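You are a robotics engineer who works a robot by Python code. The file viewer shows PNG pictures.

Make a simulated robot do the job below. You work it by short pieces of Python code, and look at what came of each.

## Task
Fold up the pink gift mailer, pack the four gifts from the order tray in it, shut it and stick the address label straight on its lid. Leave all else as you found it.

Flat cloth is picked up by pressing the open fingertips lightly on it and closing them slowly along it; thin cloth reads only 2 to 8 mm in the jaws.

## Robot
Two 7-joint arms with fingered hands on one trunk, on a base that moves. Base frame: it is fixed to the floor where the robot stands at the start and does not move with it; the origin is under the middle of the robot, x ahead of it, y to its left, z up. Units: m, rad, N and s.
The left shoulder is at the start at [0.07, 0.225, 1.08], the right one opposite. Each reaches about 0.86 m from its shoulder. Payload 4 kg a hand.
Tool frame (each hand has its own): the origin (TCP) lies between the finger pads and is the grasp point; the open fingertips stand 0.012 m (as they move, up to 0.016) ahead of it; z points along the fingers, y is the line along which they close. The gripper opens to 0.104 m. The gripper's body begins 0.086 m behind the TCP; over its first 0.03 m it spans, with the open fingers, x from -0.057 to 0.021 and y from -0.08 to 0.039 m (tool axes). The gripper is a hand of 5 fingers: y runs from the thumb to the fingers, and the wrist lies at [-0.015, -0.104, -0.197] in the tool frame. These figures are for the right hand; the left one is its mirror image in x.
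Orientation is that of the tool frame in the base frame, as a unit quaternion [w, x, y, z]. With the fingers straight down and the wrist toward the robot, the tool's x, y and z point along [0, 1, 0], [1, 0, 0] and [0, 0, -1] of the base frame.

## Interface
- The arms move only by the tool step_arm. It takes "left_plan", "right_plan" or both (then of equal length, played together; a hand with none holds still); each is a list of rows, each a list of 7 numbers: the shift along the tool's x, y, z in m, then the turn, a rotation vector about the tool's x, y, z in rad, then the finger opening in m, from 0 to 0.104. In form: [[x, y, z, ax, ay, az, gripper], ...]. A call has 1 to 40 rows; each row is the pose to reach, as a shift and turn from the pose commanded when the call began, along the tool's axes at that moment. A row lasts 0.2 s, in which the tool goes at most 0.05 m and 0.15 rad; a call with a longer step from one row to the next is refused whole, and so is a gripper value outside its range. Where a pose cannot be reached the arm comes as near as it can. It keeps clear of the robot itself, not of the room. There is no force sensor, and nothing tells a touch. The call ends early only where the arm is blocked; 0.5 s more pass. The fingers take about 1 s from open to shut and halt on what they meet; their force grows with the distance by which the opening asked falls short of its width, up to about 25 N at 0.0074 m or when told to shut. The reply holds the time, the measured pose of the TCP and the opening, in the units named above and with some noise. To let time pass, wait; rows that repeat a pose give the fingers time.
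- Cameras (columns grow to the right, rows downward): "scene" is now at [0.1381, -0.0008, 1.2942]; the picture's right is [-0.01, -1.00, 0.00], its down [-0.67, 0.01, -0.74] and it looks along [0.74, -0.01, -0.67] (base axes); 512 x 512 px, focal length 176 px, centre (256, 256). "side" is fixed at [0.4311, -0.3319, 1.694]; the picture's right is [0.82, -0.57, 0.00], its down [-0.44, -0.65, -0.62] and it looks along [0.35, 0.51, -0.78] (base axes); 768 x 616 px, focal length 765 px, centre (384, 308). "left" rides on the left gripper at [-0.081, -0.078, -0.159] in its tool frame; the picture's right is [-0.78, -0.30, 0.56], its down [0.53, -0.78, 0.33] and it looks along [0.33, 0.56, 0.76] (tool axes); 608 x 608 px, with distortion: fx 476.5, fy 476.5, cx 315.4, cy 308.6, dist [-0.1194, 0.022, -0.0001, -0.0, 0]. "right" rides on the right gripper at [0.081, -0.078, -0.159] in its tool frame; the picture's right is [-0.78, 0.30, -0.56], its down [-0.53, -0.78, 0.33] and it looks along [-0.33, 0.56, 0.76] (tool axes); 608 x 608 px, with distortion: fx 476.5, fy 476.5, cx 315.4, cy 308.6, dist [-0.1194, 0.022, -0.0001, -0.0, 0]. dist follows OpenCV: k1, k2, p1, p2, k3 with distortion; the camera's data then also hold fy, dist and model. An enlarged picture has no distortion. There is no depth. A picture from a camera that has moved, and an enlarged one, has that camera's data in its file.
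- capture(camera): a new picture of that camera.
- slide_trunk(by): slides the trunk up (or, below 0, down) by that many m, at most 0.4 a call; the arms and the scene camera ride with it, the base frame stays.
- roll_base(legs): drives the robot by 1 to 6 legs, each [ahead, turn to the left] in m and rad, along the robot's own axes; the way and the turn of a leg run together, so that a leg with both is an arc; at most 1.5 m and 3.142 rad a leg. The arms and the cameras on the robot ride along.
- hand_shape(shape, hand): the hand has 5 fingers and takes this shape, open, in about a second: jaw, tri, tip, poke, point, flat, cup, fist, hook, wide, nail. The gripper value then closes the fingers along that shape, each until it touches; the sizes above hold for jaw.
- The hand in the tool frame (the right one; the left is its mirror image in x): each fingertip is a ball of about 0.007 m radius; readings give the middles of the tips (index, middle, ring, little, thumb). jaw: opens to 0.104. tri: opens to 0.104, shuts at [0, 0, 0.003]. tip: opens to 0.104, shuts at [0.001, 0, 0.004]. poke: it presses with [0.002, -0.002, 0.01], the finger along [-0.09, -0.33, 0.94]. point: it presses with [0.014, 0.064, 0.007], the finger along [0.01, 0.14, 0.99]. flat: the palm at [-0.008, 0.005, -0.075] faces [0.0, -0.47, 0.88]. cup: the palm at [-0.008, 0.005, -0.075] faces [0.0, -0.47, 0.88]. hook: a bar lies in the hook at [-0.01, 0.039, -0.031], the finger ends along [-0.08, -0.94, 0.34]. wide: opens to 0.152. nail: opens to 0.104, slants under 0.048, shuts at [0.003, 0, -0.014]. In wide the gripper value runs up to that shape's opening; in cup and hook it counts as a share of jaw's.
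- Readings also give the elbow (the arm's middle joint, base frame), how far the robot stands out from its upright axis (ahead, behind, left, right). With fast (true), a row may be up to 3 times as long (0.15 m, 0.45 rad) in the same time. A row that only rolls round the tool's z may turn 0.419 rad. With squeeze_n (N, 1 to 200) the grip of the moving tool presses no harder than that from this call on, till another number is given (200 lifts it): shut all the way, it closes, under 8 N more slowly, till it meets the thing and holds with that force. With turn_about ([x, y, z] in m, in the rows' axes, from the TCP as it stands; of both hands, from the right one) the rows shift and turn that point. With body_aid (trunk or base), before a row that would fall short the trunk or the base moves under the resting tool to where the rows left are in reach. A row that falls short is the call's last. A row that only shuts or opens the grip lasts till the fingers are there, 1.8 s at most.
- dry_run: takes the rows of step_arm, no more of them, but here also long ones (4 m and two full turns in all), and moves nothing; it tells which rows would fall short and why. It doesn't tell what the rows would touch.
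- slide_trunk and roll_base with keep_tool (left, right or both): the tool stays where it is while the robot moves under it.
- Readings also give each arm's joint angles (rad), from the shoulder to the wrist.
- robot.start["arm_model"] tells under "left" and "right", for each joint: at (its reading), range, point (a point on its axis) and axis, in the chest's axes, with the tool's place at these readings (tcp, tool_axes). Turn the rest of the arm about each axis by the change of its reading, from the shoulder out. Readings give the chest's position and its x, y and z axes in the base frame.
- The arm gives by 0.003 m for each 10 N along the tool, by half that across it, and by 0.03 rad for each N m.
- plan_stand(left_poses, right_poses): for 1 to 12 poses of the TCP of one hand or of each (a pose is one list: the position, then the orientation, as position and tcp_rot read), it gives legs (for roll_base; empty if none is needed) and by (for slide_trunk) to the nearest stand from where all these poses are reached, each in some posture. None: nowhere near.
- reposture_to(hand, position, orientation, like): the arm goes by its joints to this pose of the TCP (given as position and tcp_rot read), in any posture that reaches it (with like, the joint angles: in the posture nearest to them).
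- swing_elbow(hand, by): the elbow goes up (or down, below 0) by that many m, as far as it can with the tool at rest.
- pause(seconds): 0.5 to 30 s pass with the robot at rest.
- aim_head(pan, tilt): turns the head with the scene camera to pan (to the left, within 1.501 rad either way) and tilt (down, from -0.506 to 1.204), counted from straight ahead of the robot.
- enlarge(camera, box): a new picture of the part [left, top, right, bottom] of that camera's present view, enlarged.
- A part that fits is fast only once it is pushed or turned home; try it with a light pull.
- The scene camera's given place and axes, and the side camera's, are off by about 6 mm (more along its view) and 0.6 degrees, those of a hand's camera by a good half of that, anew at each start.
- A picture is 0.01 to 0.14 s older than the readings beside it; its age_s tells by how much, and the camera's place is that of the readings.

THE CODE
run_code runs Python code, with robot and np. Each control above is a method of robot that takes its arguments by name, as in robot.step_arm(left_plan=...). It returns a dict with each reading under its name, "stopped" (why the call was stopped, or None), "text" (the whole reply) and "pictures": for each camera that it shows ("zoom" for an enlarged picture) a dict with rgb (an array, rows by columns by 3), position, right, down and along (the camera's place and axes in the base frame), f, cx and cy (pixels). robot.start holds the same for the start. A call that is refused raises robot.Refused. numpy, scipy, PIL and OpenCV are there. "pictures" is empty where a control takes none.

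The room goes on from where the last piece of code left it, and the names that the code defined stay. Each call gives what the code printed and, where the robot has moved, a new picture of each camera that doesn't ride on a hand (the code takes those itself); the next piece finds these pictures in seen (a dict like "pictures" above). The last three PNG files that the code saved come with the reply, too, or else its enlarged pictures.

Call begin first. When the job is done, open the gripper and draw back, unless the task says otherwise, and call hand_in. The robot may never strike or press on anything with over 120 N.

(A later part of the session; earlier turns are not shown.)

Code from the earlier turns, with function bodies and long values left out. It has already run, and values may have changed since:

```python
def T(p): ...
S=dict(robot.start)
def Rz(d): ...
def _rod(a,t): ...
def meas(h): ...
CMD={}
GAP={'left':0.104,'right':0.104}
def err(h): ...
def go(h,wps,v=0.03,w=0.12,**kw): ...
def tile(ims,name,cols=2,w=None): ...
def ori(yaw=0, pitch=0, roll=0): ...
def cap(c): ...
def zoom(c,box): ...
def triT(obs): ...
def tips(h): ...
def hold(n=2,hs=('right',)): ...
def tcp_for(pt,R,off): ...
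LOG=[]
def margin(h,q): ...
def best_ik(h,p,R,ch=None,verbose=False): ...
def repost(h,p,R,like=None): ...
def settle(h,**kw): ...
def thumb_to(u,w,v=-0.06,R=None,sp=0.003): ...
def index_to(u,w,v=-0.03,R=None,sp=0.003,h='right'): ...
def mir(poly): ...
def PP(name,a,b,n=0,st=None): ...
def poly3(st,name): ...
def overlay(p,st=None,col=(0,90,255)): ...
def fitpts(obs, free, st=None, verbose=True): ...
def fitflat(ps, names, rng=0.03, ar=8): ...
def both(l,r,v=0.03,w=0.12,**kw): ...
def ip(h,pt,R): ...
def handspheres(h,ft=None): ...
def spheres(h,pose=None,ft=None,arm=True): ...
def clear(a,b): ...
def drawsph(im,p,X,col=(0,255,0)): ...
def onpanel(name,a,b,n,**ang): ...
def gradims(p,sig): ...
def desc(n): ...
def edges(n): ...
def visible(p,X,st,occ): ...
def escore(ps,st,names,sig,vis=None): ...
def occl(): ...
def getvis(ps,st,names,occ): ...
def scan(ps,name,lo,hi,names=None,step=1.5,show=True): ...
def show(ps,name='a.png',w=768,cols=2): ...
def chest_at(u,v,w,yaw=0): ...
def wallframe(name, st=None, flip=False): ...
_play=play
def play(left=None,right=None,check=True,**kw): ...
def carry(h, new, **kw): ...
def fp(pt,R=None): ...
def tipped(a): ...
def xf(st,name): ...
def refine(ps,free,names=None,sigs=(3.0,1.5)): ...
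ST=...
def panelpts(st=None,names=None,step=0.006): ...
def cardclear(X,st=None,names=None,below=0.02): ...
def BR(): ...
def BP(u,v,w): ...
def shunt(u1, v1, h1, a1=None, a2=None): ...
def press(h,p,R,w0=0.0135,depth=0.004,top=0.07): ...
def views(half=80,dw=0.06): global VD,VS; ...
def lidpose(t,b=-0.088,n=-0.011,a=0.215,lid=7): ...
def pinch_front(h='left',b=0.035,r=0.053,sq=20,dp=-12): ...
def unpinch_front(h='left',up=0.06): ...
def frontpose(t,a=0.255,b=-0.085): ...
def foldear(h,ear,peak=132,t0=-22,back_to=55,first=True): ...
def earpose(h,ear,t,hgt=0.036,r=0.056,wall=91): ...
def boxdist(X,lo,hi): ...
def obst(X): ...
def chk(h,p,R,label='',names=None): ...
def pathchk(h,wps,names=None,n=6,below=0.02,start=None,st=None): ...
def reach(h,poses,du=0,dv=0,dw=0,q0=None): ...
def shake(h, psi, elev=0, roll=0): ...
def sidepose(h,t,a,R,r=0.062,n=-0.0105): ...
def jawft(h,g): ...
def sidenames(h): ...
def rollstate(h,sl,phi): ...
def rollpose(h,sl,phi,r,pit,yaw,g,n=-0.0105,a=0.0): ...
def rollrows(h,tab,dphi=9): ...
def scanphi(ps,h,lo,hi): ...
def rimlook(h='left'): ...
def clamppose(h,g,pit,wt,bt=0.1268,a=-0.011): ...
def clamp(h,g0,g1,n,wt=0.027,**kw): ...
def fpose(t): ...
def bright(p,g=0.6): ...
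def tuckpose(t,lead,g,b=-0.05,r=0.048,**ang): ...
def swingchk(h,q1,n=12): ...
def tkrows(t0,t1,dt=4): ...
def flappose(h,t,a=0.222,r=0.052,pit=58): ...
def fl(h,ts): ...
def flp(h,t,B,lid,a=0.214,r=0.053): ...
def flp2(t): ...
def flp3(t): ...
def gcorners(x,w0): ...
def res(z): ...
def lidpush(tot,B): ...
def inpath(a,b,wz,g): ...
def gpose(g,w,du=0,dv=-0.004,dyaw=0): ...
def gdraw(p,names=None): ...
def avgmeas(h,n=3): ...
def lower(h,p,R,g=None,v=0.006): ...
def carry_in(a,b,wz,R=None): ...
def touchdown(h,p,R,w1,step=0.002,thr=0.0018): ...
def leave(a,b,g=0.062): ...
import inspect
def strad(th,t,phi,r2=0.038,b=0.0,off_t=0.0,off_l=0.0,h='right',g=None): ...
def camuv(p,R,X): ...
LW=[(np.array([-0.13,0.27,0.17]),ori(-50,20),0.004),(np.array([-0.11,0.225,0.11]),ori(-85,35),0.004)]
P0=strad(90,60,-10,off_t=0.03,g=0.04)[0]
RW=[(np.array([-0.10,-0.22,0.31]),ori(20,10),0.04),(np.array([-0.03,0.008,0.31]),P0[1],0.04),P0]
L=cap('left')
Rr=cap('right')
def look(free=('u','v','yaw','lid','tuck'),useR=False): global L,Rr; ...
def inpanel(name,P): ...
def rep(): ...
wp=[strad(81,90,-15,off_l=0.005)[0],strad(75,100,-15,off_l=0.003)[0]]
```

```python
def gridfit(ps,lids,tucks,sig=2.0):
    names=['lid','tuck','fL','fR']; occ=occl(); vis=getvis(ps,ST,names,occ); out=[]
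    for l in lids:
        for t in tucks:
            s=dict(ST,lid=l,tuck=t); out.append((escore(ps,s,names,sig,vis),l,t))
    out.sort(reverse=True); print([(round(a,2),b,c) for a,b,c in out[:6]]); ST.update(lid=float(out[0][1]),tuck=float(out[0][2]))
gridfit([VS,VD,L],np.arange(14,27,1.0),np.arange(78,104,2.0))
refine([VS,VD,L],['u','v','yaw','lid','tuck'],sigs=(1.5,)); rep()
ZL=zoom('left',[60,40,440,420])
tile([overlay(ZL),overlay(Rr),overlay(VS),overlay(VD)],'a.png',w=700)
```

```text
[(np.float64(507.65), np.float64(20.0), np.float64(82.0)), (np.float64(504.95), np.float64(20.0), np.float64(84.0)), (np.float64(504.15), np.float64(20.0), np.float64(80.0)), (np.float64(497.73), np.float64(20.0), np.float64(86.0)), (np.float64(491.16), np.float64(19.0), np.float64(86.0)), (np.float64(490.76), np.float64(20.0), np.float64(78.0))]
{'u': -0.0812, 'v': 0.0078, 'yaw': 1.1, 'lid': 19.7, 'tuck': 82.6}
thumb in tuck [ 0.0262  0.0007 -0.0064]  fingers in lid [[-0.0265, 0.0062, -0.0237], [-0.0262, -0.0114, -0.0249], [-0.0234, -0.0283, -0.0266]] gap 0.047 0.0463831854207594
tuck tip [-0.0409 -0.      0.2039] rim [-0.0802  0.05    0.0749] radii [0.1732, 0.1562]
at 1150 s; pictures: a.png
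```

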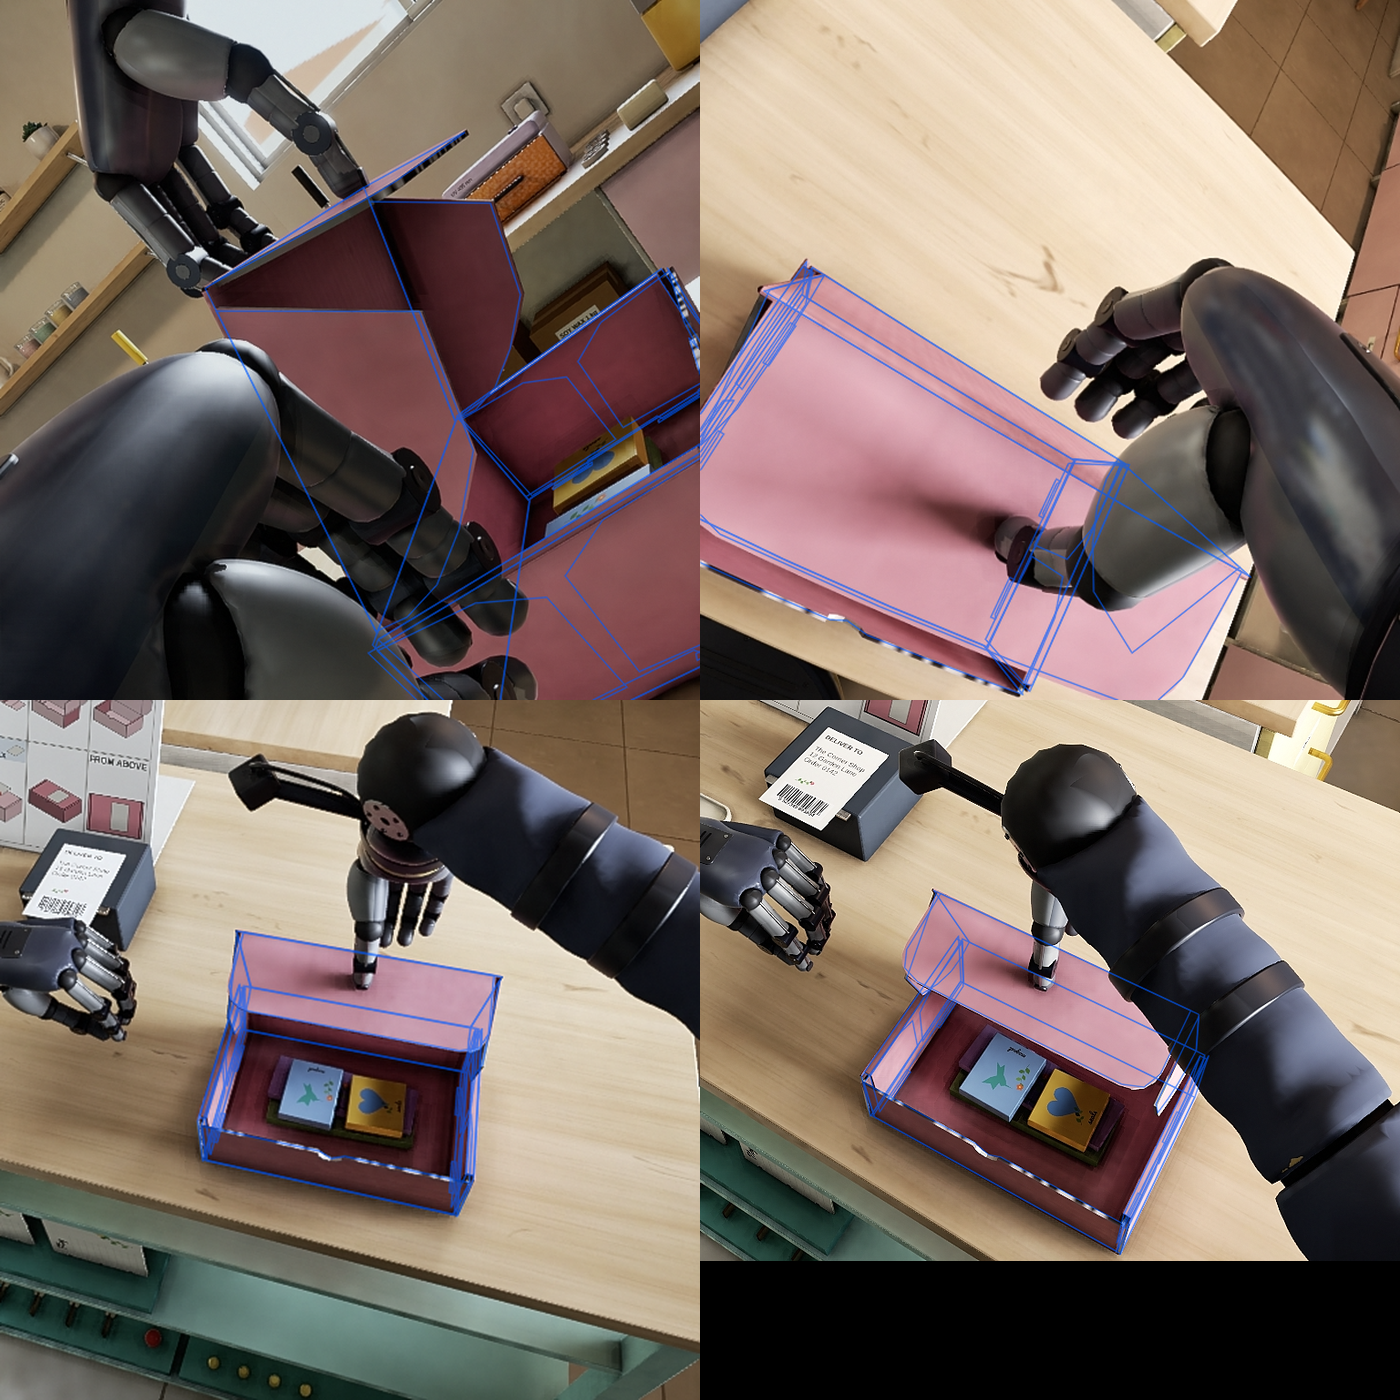

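```python
def look(lids=None,tucks=None):
    global L,Rr,ZL
    views(half=75,dw=0.09); L=cap('left'); Rr=cap('right')
    if lids is not None: gridfit([VS,VD,L],lids,tucks)
    refine([VS,VD,L],['u','v','yaw','lid','tuck'],sigs=(2.0,1.5)); rep()
    ZL=zoom('left',[130,40,530,440]); tile([overlay(ZL),overlay(Rr),overlay(VS),overlay(VD)],'a.png',w=700)
wp=[strad(71,100,-14,off_t=-0.004,off_l=0.0)[0]]
go('right',wp,v=0.004,w=0.05,quiet=True); hold(2,('right',))
ST.update(lid=22,tuck=95); look(np.arange(17,31,1.0),np.arange(80,112,2.0))
```

```text
[(np.float64(466.11), np.float64(24.0), np.float64(86.0)), (np.float64(462.56), np.float64(24.0), np.float64(88.0)), (np.float64(459.88), np.float64(25.0), np.float64(84.0)), (np.float64(459.24), np.float64(24.0), np.float64(90.0)), (np.float64(455.96), np.float64(25.0), np.float64(86.0)), (np.float64(453.94), np.float64(24.0), np.float64(84.0))]
{'u': -0.0814, 'v': 0.0078, 'yaw': 1.2, 'lid': 24.4, 'tuck': 84.7}
thumb in tuck [ 0.0265 -0.0004 -0.0065]  fingers in lid [[-0.0303, 0.006, -0.0211], [-0.0312, -0.0111, -0.0206], [-0.0283, -0.0291, -0.0243]] gap 0.0452 0.04403650567923757
tuck tip [-0.0502 -0.      0.1916] rim [-0.0802  0.05    0.0749] radii [0.1711, 0.1562]
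at 1152 s; pictures: scene, side, a.png
```

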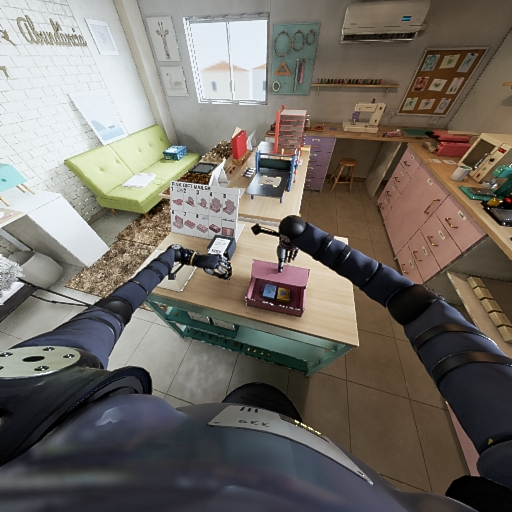

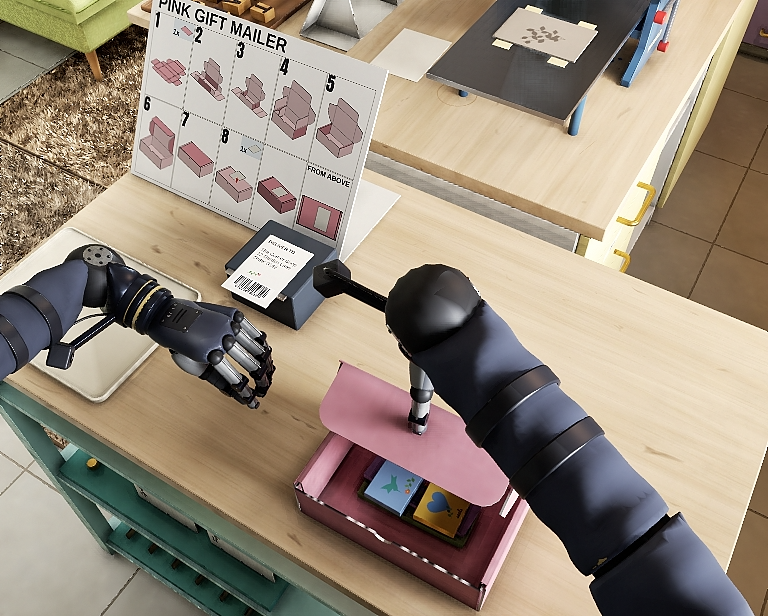

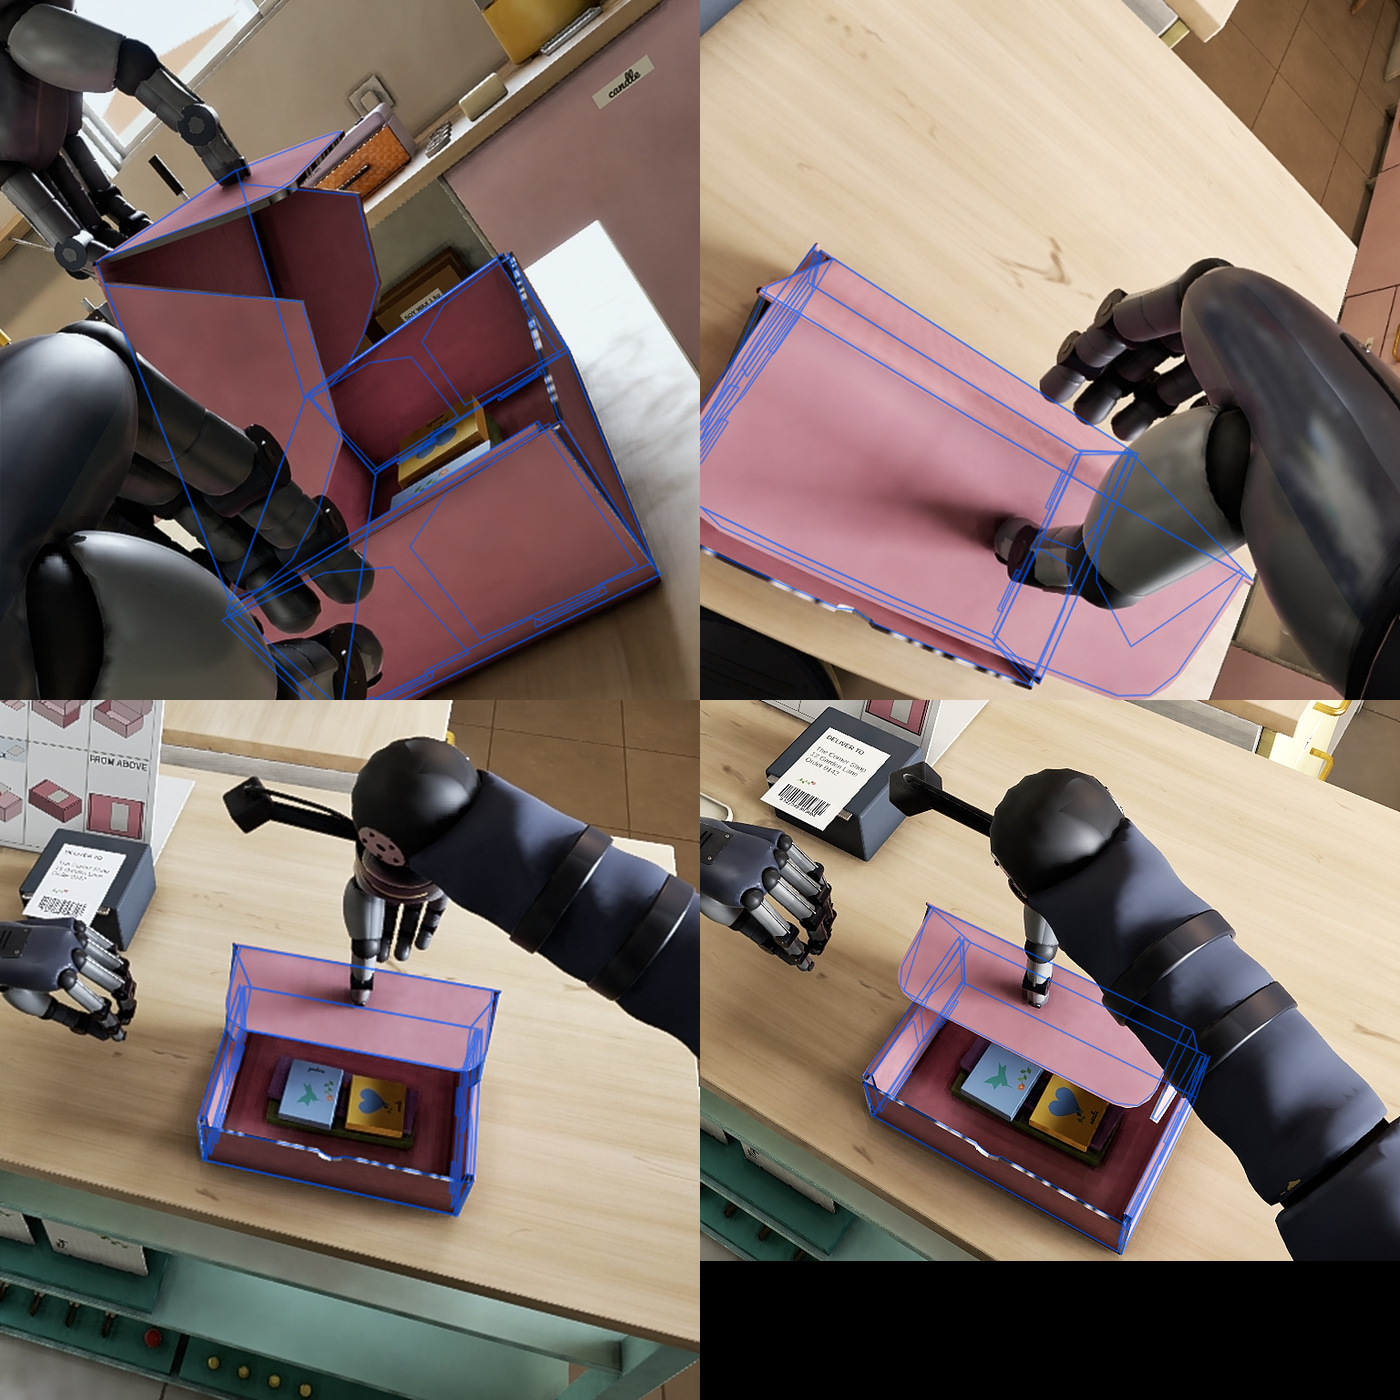

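```python
print(err('right'),CMD['right'][0],meas('right')[0],wp[0][0])
print(np.array(S['right_fingertips']),jawft('right',GAP['right']))
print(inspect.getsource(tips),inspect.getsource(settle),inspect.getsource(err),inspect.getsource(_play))
H=PP('lid',0.152,0); tp=tips('right')[4]; print(H,tp,np.hypot(*(tp-H)[[0,2]]))
tc=wp[0][0]+wp[0][1]@jawft('right',wp[0][2])[4]; print(tc,np.hypot(*(tc-H)[[0,2]]))
```

```text
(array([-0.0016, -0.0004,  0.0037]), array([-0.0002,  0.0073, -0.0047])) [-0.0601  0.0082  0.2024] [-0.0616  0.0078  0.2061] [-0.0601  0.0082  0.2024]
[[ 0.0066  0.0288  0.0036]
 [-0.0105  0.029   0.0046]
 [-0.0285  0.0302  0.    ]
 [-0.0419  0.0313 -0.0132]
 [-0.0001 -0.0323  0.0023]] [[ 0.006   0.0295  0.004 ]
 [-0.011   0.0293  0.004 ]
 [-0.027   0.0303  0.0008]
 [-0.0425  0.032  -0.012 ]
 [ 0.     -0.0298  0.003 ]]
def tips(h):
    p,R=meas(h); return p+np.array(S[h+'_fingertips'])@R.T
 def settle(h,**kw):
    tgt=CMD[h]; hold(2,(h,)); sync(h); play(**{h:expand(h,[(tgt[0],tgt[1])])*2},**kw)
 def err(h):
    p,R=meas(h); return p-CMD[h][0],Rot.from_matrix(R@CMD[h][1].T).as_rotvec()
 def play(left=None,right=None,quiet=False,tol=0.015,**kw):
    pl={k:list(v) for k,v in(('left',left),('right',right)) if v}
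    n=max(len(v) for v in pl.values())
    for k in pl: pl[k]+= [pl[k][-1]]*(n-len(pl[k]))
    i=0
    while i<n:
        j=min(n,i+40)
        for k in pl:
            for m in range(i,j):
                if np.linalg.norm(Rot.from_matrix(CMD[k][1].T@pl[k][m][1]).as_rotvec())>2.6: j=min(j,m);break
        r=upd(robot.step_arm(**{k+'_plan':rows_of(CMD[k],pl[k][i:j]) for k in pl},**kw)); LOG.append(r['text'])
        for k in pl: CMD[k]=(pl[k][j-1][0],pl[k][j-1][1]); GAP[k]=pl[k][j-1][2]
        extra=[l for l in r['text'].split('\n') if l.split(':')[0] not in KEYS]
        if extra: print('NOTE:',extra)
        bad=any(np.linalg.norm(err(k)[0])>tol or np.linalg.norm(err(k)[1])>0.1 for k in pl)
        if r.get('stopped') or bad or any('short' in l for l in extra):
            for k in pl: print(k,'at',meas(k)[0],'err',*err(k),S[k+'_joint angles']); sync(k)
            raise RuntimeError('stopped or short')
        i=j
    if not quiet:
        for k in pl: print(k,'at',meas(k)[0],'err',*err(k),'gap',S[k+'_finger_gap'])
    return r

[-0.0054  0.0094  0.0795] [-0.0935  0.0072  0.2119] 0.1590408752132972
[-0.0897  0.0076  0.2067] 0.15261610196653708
at 1152 s; pictures: none, as the robot has not moved
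```

```python
import re
def parse(t,key):
    for l in t.split('\n'):
        if l.startswith(key): return l
print(LOG[-1])
for t in LOG[-9:]:
    l=[x for x in t.split('\n') if x.startswith('right_position') or x.startswith('right_tcp_pos') or x.startswith('right position')]
    ft=[x for x in t.split('\n') if x.startswith('right_fingertips')]
    if l: print(T(np.array(eval(l[0].split(':')[1]))), ft[0][-28:] if ft else '')
print(strad(87,90,-15,g=0.042)[0][0],strad(75,100,-15,off_l=0.003)[0][0])
```

```text
clock: 1152.1
left_position: [0.5758, 0.1535, 0.9326]
left_tcp_rot: [0.291, 0.922, 0.244, 0.08]
left_finger_gap: 0.004
left_shape: jaw
left_fingertips: [[-0.0057, 0.0089, 0.0055], [0.0108, 0.0093, 0.0041], [0.0287, 0.0094, 0.0003], [0.0426, 0.0113, -0.0121], [-0.0008, -0.0104, 0.0027]]
left_joint angles: [0.51, 0.677, -0.506, 0.976, 2.107, -1.456, -1.803]
left_elbow: [0.2334, 0.1851, 1.1236]
right_position: [0.7075, -0.0241, 1.0261]
right_tcp_rot: [-0.067, 0.53, 0.838, -0.106]
right_finger_gap: 0.0452
right_shape: jaw
right_fingertips: [[0.0066, 0.0288, 0.0036], [-0.0105, 0.029, 0.0046], [-0.0285, 0.0302, 0.0], [-0.0419, 0.0313, -0.0132], [-0.0001, -0.0323, 0.0023]]
right_joint angles: [1.1, 0.148, -1.234, 1.435, 0.709, -1.574, 1.127]
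right_elbow: [0.6596, -0.3675, 1.2003]
right joints allow a turn about the tool's z of: [1.222, -2.094]
trunk travel left (down, up): [-0.839, 0.101]
robot x, y, heading: [0.2202, -0.291, 0.438]
stands out: [0.626, 0.27, 0.506, 0.326]
chest position: [0.2196, -0.2928, 1.3443]
chest axes: [[0.9053, 0.4249, 0.0007], [-0.4249, 0.9053, -0.0001], [-0.0007, -0.0002, 1.0]]
head pan, tilt: [0.25, 0.85]
[0.0117 0.0087 0.2777] ], [0.0003, -0.028, 0.0035]]
[0.0116 0.0086 0.2777] ], [0.0003, -0.028, 0.0035]]
[0.0106 0.0089 0.282 ] ], [0.0003, -0.028, 0.0035]]
[-0.0227  0.0096  0.2335] , [0.0002, -0.0298, 0.0027]]
[-0.0229  0.0096  0.2336] , [0.0002, -0.0298, 0.0027]]
[-0.0513  0.0087  0.2143]  [-0.0001, -0.0341, 0.0031]]
[-0.0517  0.0085  0.2143] , [0.0003, -0.0306, 0.0028]]
[-0.0616  0.0078  0.2066]  [-0.0008, -0.0296, 0.0032]]
[-0.0616  0.0078  0.2061]  [-0.0001, -0.0323, 0.0023]]
[-0.023   0.009   0.2312] [-0.0518  0.0084  0.2108]
at 1152 s; pictures: none, as the robot has not moved
```

```python
def avgall(h,n=4):
    ps=[];ts=[]
    for i in range(n):
        hold(1,(h,)); ps.append(meas(h)[0]); ts.append(tips(h))
    return np.mean(ps,0)-CMD[h][0],np.mean(ts,0)
def rho(P): 
    d=inpanel('floor',P)-inpanel('floor',PP('lid',0.152,0)); return float(np.hypot(d[0],d[2]))
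e,t=avgall('right',3); print(e,rho(t[4]))
wp=[strad(69,102,-13,off_t=-0.0065,off_l=0.0)[0]]
print('cmd rho',rho(wp[0][0]+wp[0][1]@jawft('right',wp[0][2])[4]))
go('right',wp,v=0.003,w=0.05,quiet=True); e,t=avgall('right',3); print(e,rho(t[4]))
ST.update(lid=26,tuck=92); look(np.arange(19,33,1.0),np.arange(80,112,2.0))
```

```text
[-0.0018 -0.0004  0.004 ] 0.15673609681110331
cmd rho 0.14894138464829262
[-0.0011 -0.0005  0.0036] 0.1522002507652668
[(np.float64(462.2), np.float64(26.0), np.float64(96.0)), (np.float64(459.61), np.float64(26.0), np.float64(98.0)), (np.float64(452.75), np.float64(26.0), np.float64(100.0)), (np.float64(450.98), np.float64(26.0), np.float64(94.0)), (np.float64(443.26), np.float64(26.0), np.float64(102.0)), (np.float64(440.83), np.float64(26.0), np.float64(82.0))]
{'u': -0.0814, 'v': 0.0079, 'yaw': 1.2, 'lid': 25.7, 'tuck': 96.6}
thumb in tuck [ 0.0248 -0.0004 -0.0049]  fingers in lid [[-0.035, 0.0059, -0.0195], [-0.0359, -0.0112, -0.019], [-0.0331, -0.0292, -0.0228]] gap 0.0442 0.0440775935358698
tuck tip [-0.0471  0.      0.1757] rim [-0.0802  0.05    0.0749] radii [0.1584, 0.1562]
at 1156 s; pictures: scene, side, a.png
```

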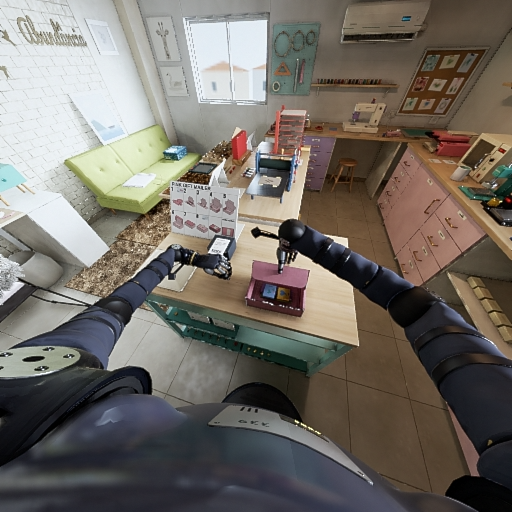

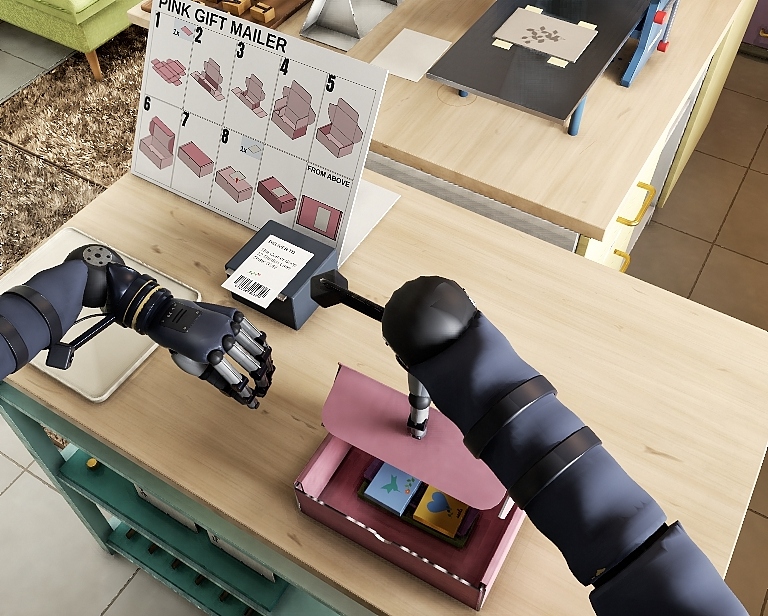

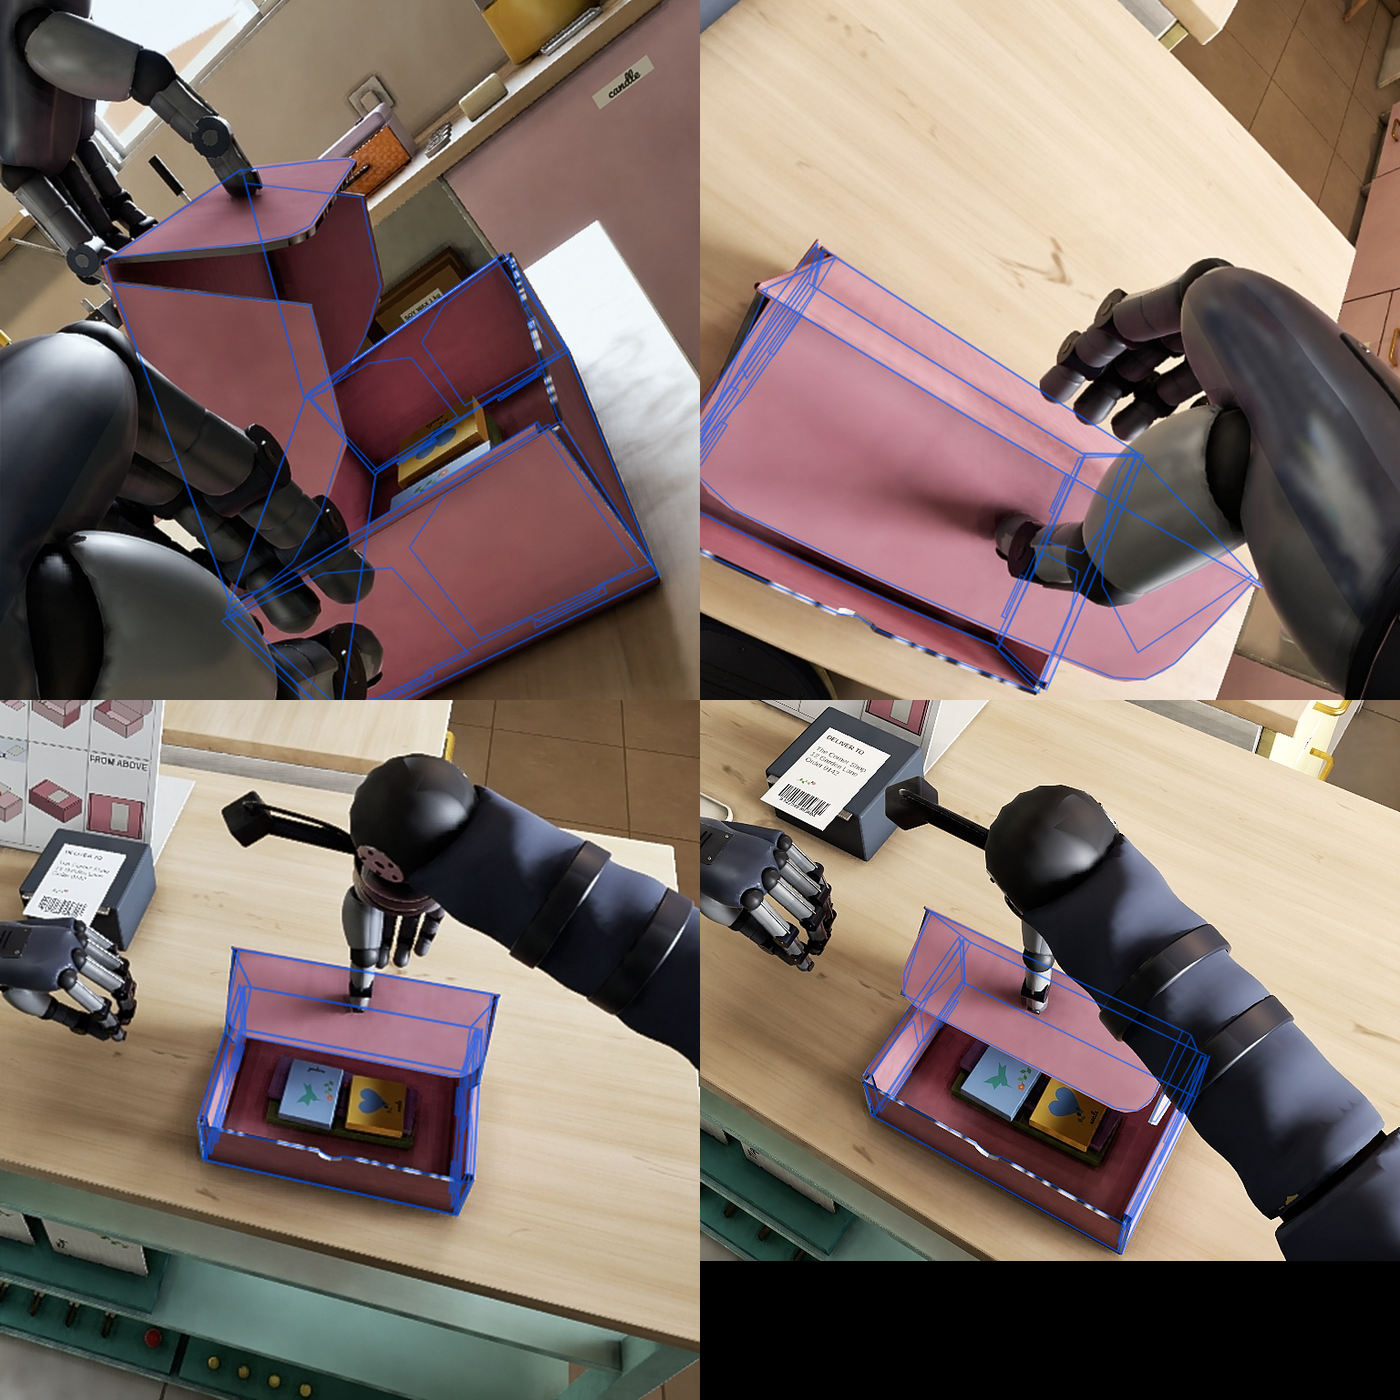

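```python
def sp(th,t,dphi=0,r2=0.025,off_t=-0.0088,off_l=-0.002): 
    P,s,r1=strad(th,t,t/2-th+dphi,r2=r2,off_t=off_t,off_l=off_l); return P
P=strad(64.3,96.6,-13,r2=0.025,off_t=-0.0088,off_l=-0.002); print(P[0][0],P[0][2],P[2],CMD['right'][0],GAP['right'])
go('right',[P[0]],v=0.001,quiet=True); hold(2,('right',))
wp=[sp(61,101),sp(56,102),sp(50,102)]
for p in wp: print(p[0],p[2],rho(p[0]+p[1]@jawft('right',p[2])[4]))
go('right',wp,v=0.004,w=0.04,quiet=True); e,t=avgall('right',2); print(e,rho(t[4]))
ST.update(lid=40,tuck=102); look(np.arange(34,46,1.0),np.arange(84,114,2.0))
```

```text
[-0.0693  0.0082  0.1989] 0.028664254481920486 0.02932840419296706 [-0.0627  0.0082  0.1965] 0.0440775935358698
[-0.0748  0.008   0.1931] 0.02896434661442723 0.14701652367310428
[-0.0844  0.0079  0.1865] 0.028568064902714217 0.14657949160997197
[-0.0951  0.0076  0.1776] 0.028568064902714154 0.14657949160997194
[-0.0013  0.0029  0.0013] 0.14986841768292086
[(np.float64(343.71), np.float64(39.0), np.float64(102.0)), (np.float64(340.4), np.float64(39.0), np.float64(104.0)), (np.float64(339.38), np.float64(39.0), np.float64(100.0)), (np.float64(338.02), np.float64(39.0), np.float64(98.0)), (np.float64(335.36), np.float64(39.0), np.float64(96.0)), (np.float64(334.01), np.float64(39.0), np.float64(94.0))]
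{'u': -0.078, 'v': 0.0087, 'yaw': 0.5, 'lid': 39.9, 'tuck': 98.5}
thumb in tuck [ 0.029   0.0015 -0.006 ]  fingers in lid [[-0.0282, 0.0078, -0.0078], [-0.0287, -0.0088, -0.0069], [-0.0252, -0.0253, -0.0082]] gap 0.0344 0.028568064902714154
tuck tip [-0.0663  0.      0.1407] rim [-0.0802  0.05    0.0749] radii [0.1563, 0.1562]
at 1167 s; pictures: scene, side, a.png
```

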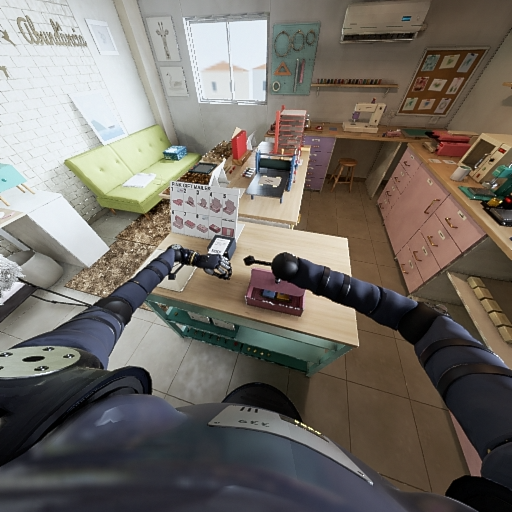

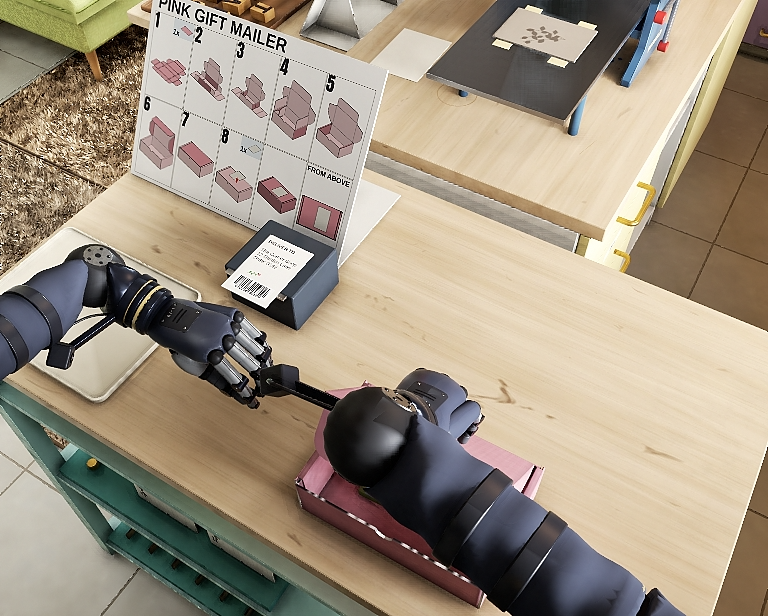

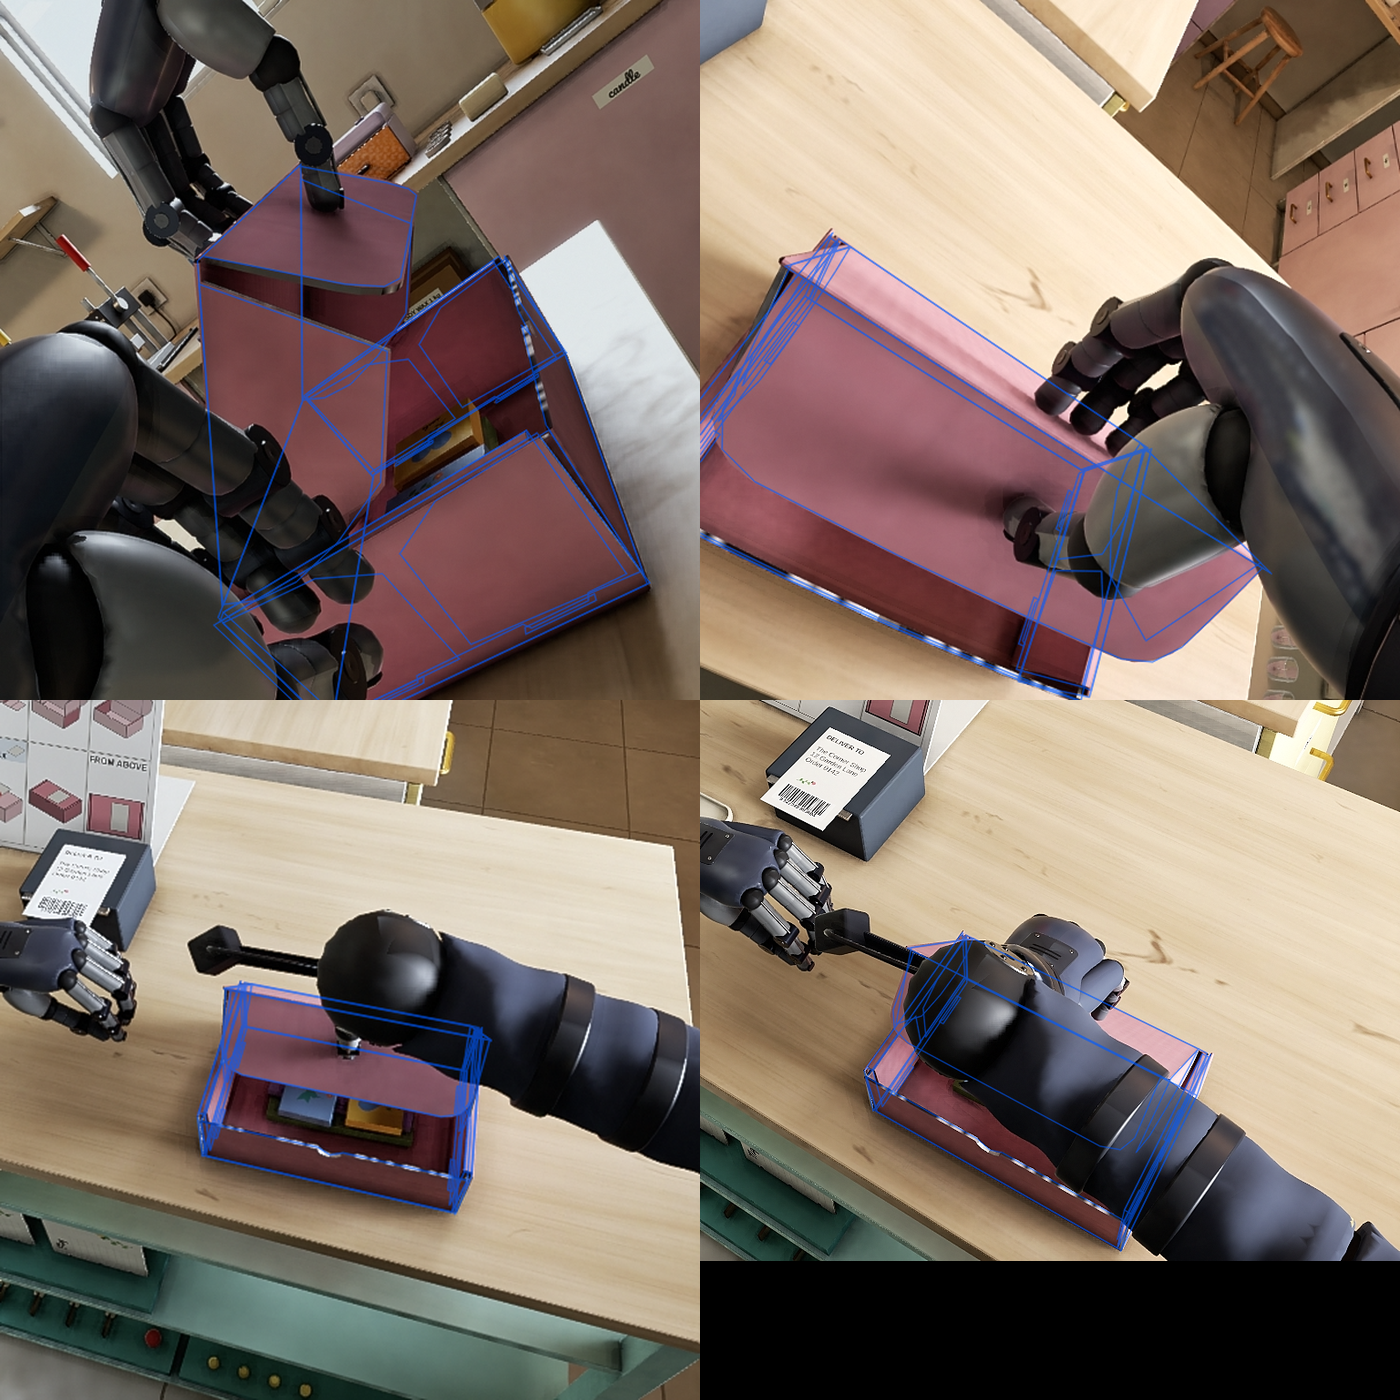

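```python
P=sp(50,104,r2=0.027); print(P[0],P[2],CMD['right'][0])
go('right',[(P[0],P[1],0.025)],v=0.002,quiet=True,squeeze_n=24); e,t=avgall('right',3); print(e,rho(t[4]),S['right_finger_gap'])
look(np.arange(36,45,1.0),np.arange(90,114,2.0))
```

```text
[-0.0915  0.0086  0.1758] 0.030235565718848705 [-0.0951  0.0076  0.1776]
[-0.0017  0.0007  0.0019] 0.1489827730602594 0.0322
[(np.float64(338.2), np.float64(39.0), np.float64(104.0)), (np.float64(337.56), np.float64(39.0), np.float64(106.0)), (np.float64(336.13), np.float64(39.0), np.float64(102.0)), (np.float64(334.44), np.float64(39.0), np.float64(100.0)), (np.float64(332.09), np.float64(40.0), np.float64(106.0)), (np.float64(331.61), np.float64(39.0), np.float64(98.0))]
{'u': -0.0753, 'v': 0.0087, 'yaw': 0.4, 'lid': 40.1, 'tuck': 102.6}
thumb in tuck [ 0.0288  0.0005 -0.0066]  fingers in lid [[-0.0291, 0.007, -0.0064], [-0.0297, -0.0097, -0.0075], [-0.0241, -0.0274, -0.0067]] gap 0.0322 0.025
tuck tip [-0.0628 -0.      0.137 ] rim [-0.0802  0.05    0.0749] radii [0.1516, 0.1562]
at 1169 s; pictures: scene, side, a.png
```

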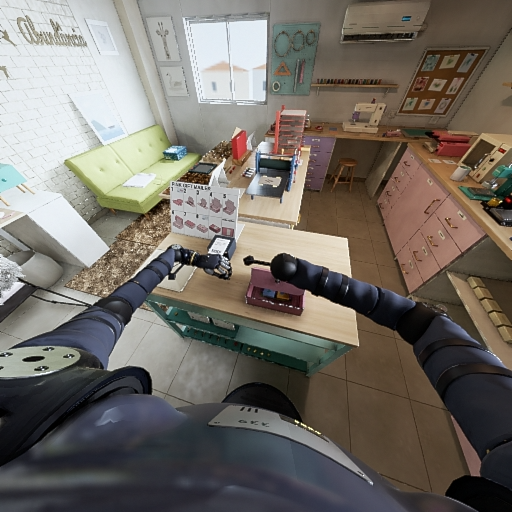

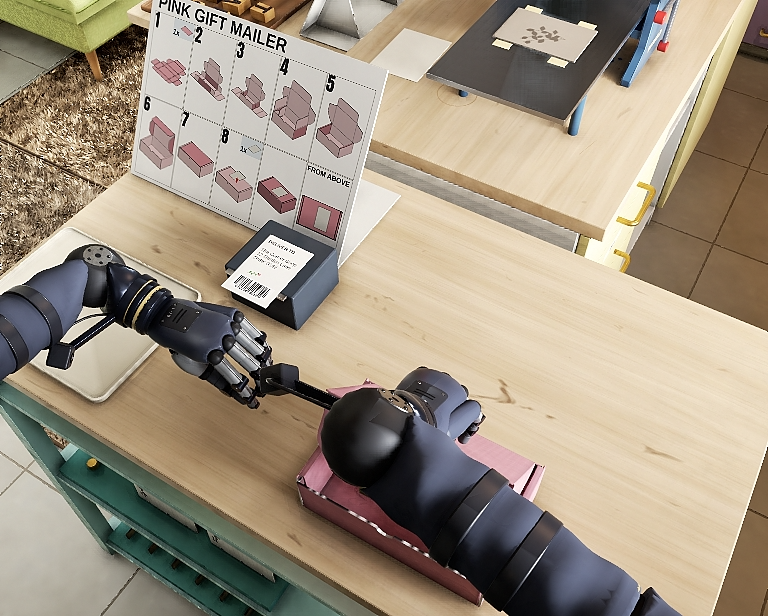

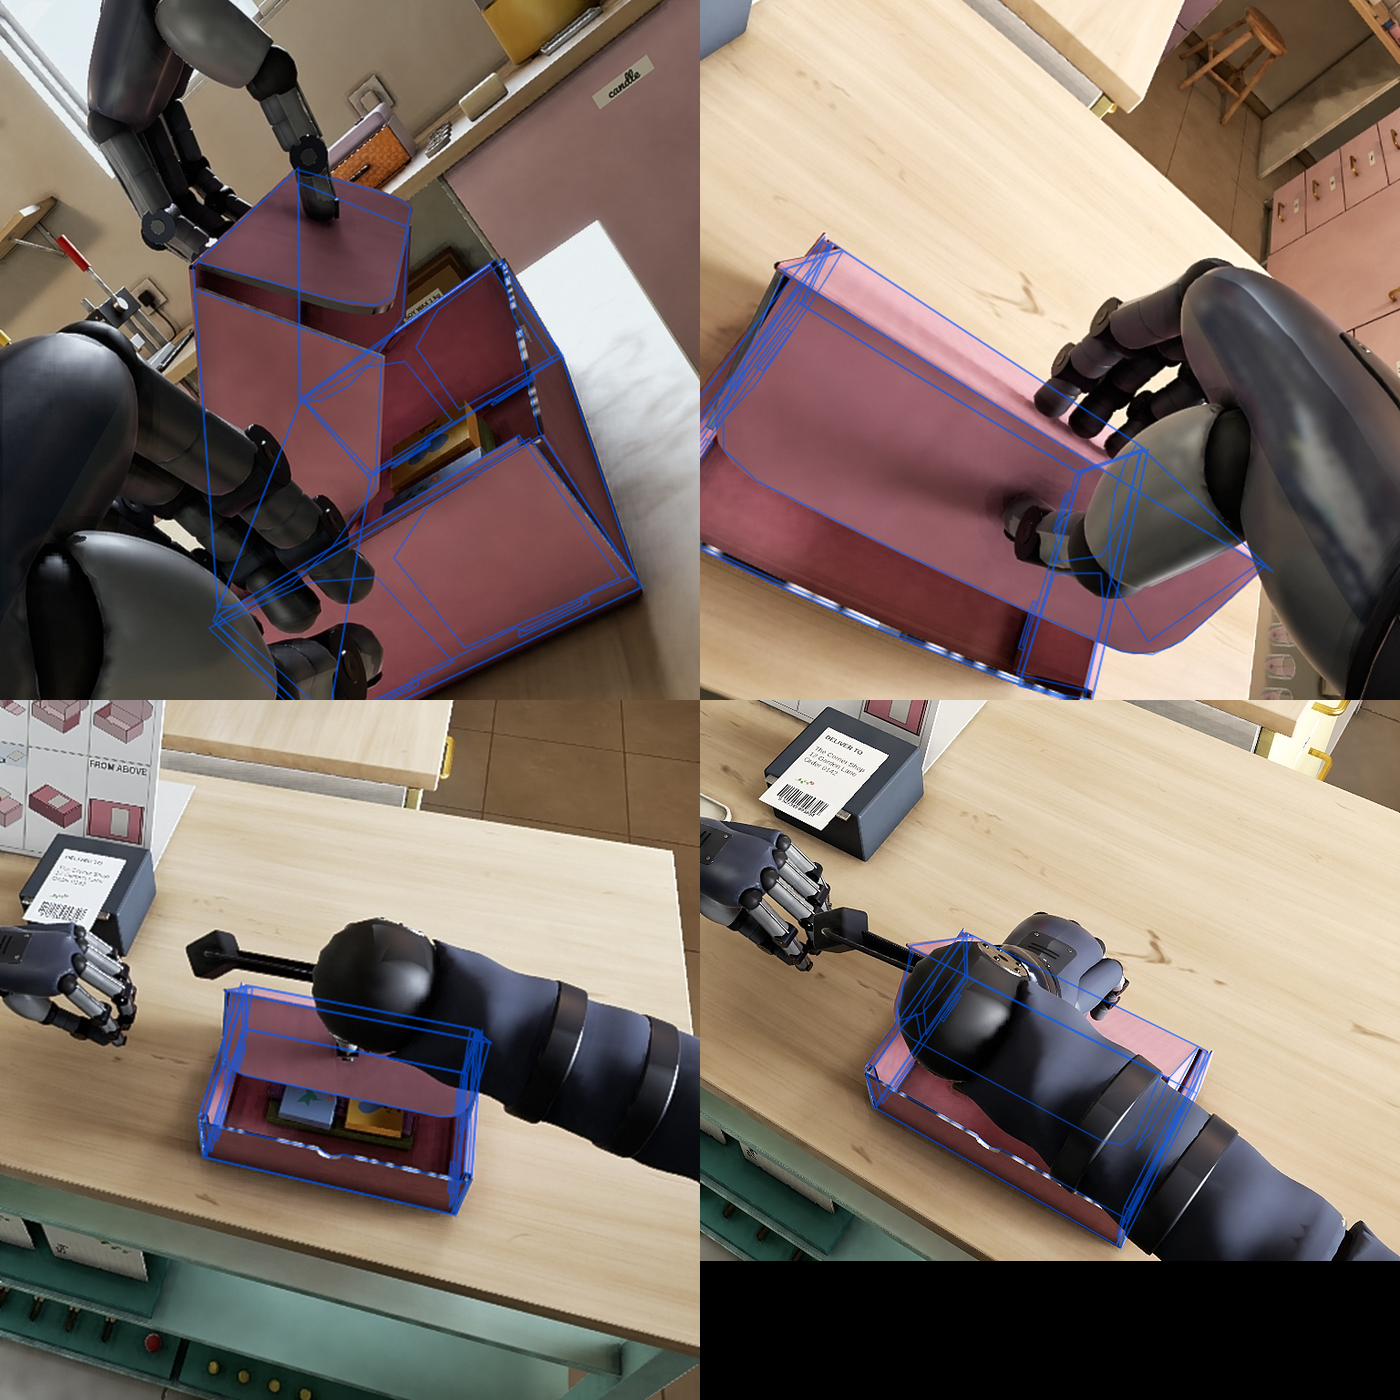

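```python
def swing(dth,n=4,h='right',g=None):
    H=PP('lid',0.152,0,-0.0015); ax=BR()@np.array([0,-1.,0]); p,R=CMD[h]
    return [(H+_rod(ax,np.radians(d))@(p-H),_rod(ax,np.radians(d))@R,g) for d in np.linspace(0,dth,n+1)[1:]]
wp=swing(20); print([w[0] for w in wp]); print(reach('right',wp))
XL=spheres('left'); print([round(clear(spheres('right',w),XL),3) for w in wp])
go('right',wp,v=0.006,w=0.04,quiet=True); hold(1,('right',)); print(err('right'))
ST.update(lid=60); look(np.arange(56,65,1.0),np.arange(90,114,2.0))
```

```text
[array([-0.0994,  0.0085,  0.1673]), array([-0.1066,  0.0084,  0.1582]), array([-0.113 ,  0.0084,  0.1484]), array([-0.1185,  0.0084,  0.1381])]
[(0.0, 0.47, 6), (0.0, 0.46, 6), (0.0, 0.46, 6), (0.0, 0.45, 6)]
[0.186, 0.184, 0.183, 0.182]
(array([-0.0001,  0.0009,  0.0015]), array([ 0.0003, -0.0008, -0.0025]))
[(np.float64(575.7), np.float64(59.0), np.float64(92.0)), (np.float64(572.91), np.float64(59.0), np.float64(102.0)), (np.float64(572.72), np.float64(59.0), np.float64(90.0)), (np.float64(572.69), np.float64(59.0), np.float64(94.0)), (np.float64(567.48), np.float64(59.0), np.float64(104.0)), (np.float64(559.55), np.float64(59.0), np.float64(96.0))]
{'u': -0.0721, 'v': 0.0082, 'yaw': -0.1, 'lid': 59.8, 'tuck': 89.5}
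thumb in tuck [0.0293 0.0007 0.0012]  fingers in lid [[-0.0271, 0.0071, -0.005], [-0.0291, -0.0091, -0.0066], [-0.0245, -0.0265, -0.0063]] gap 0.0307 0.025
tuck tip [-0.0891  0.      0.0935] rim [-0.0802  0.05    0.0749] radii [0.1661, 0.1562]
at 1172 s; pictures: scene, side, a.png
```

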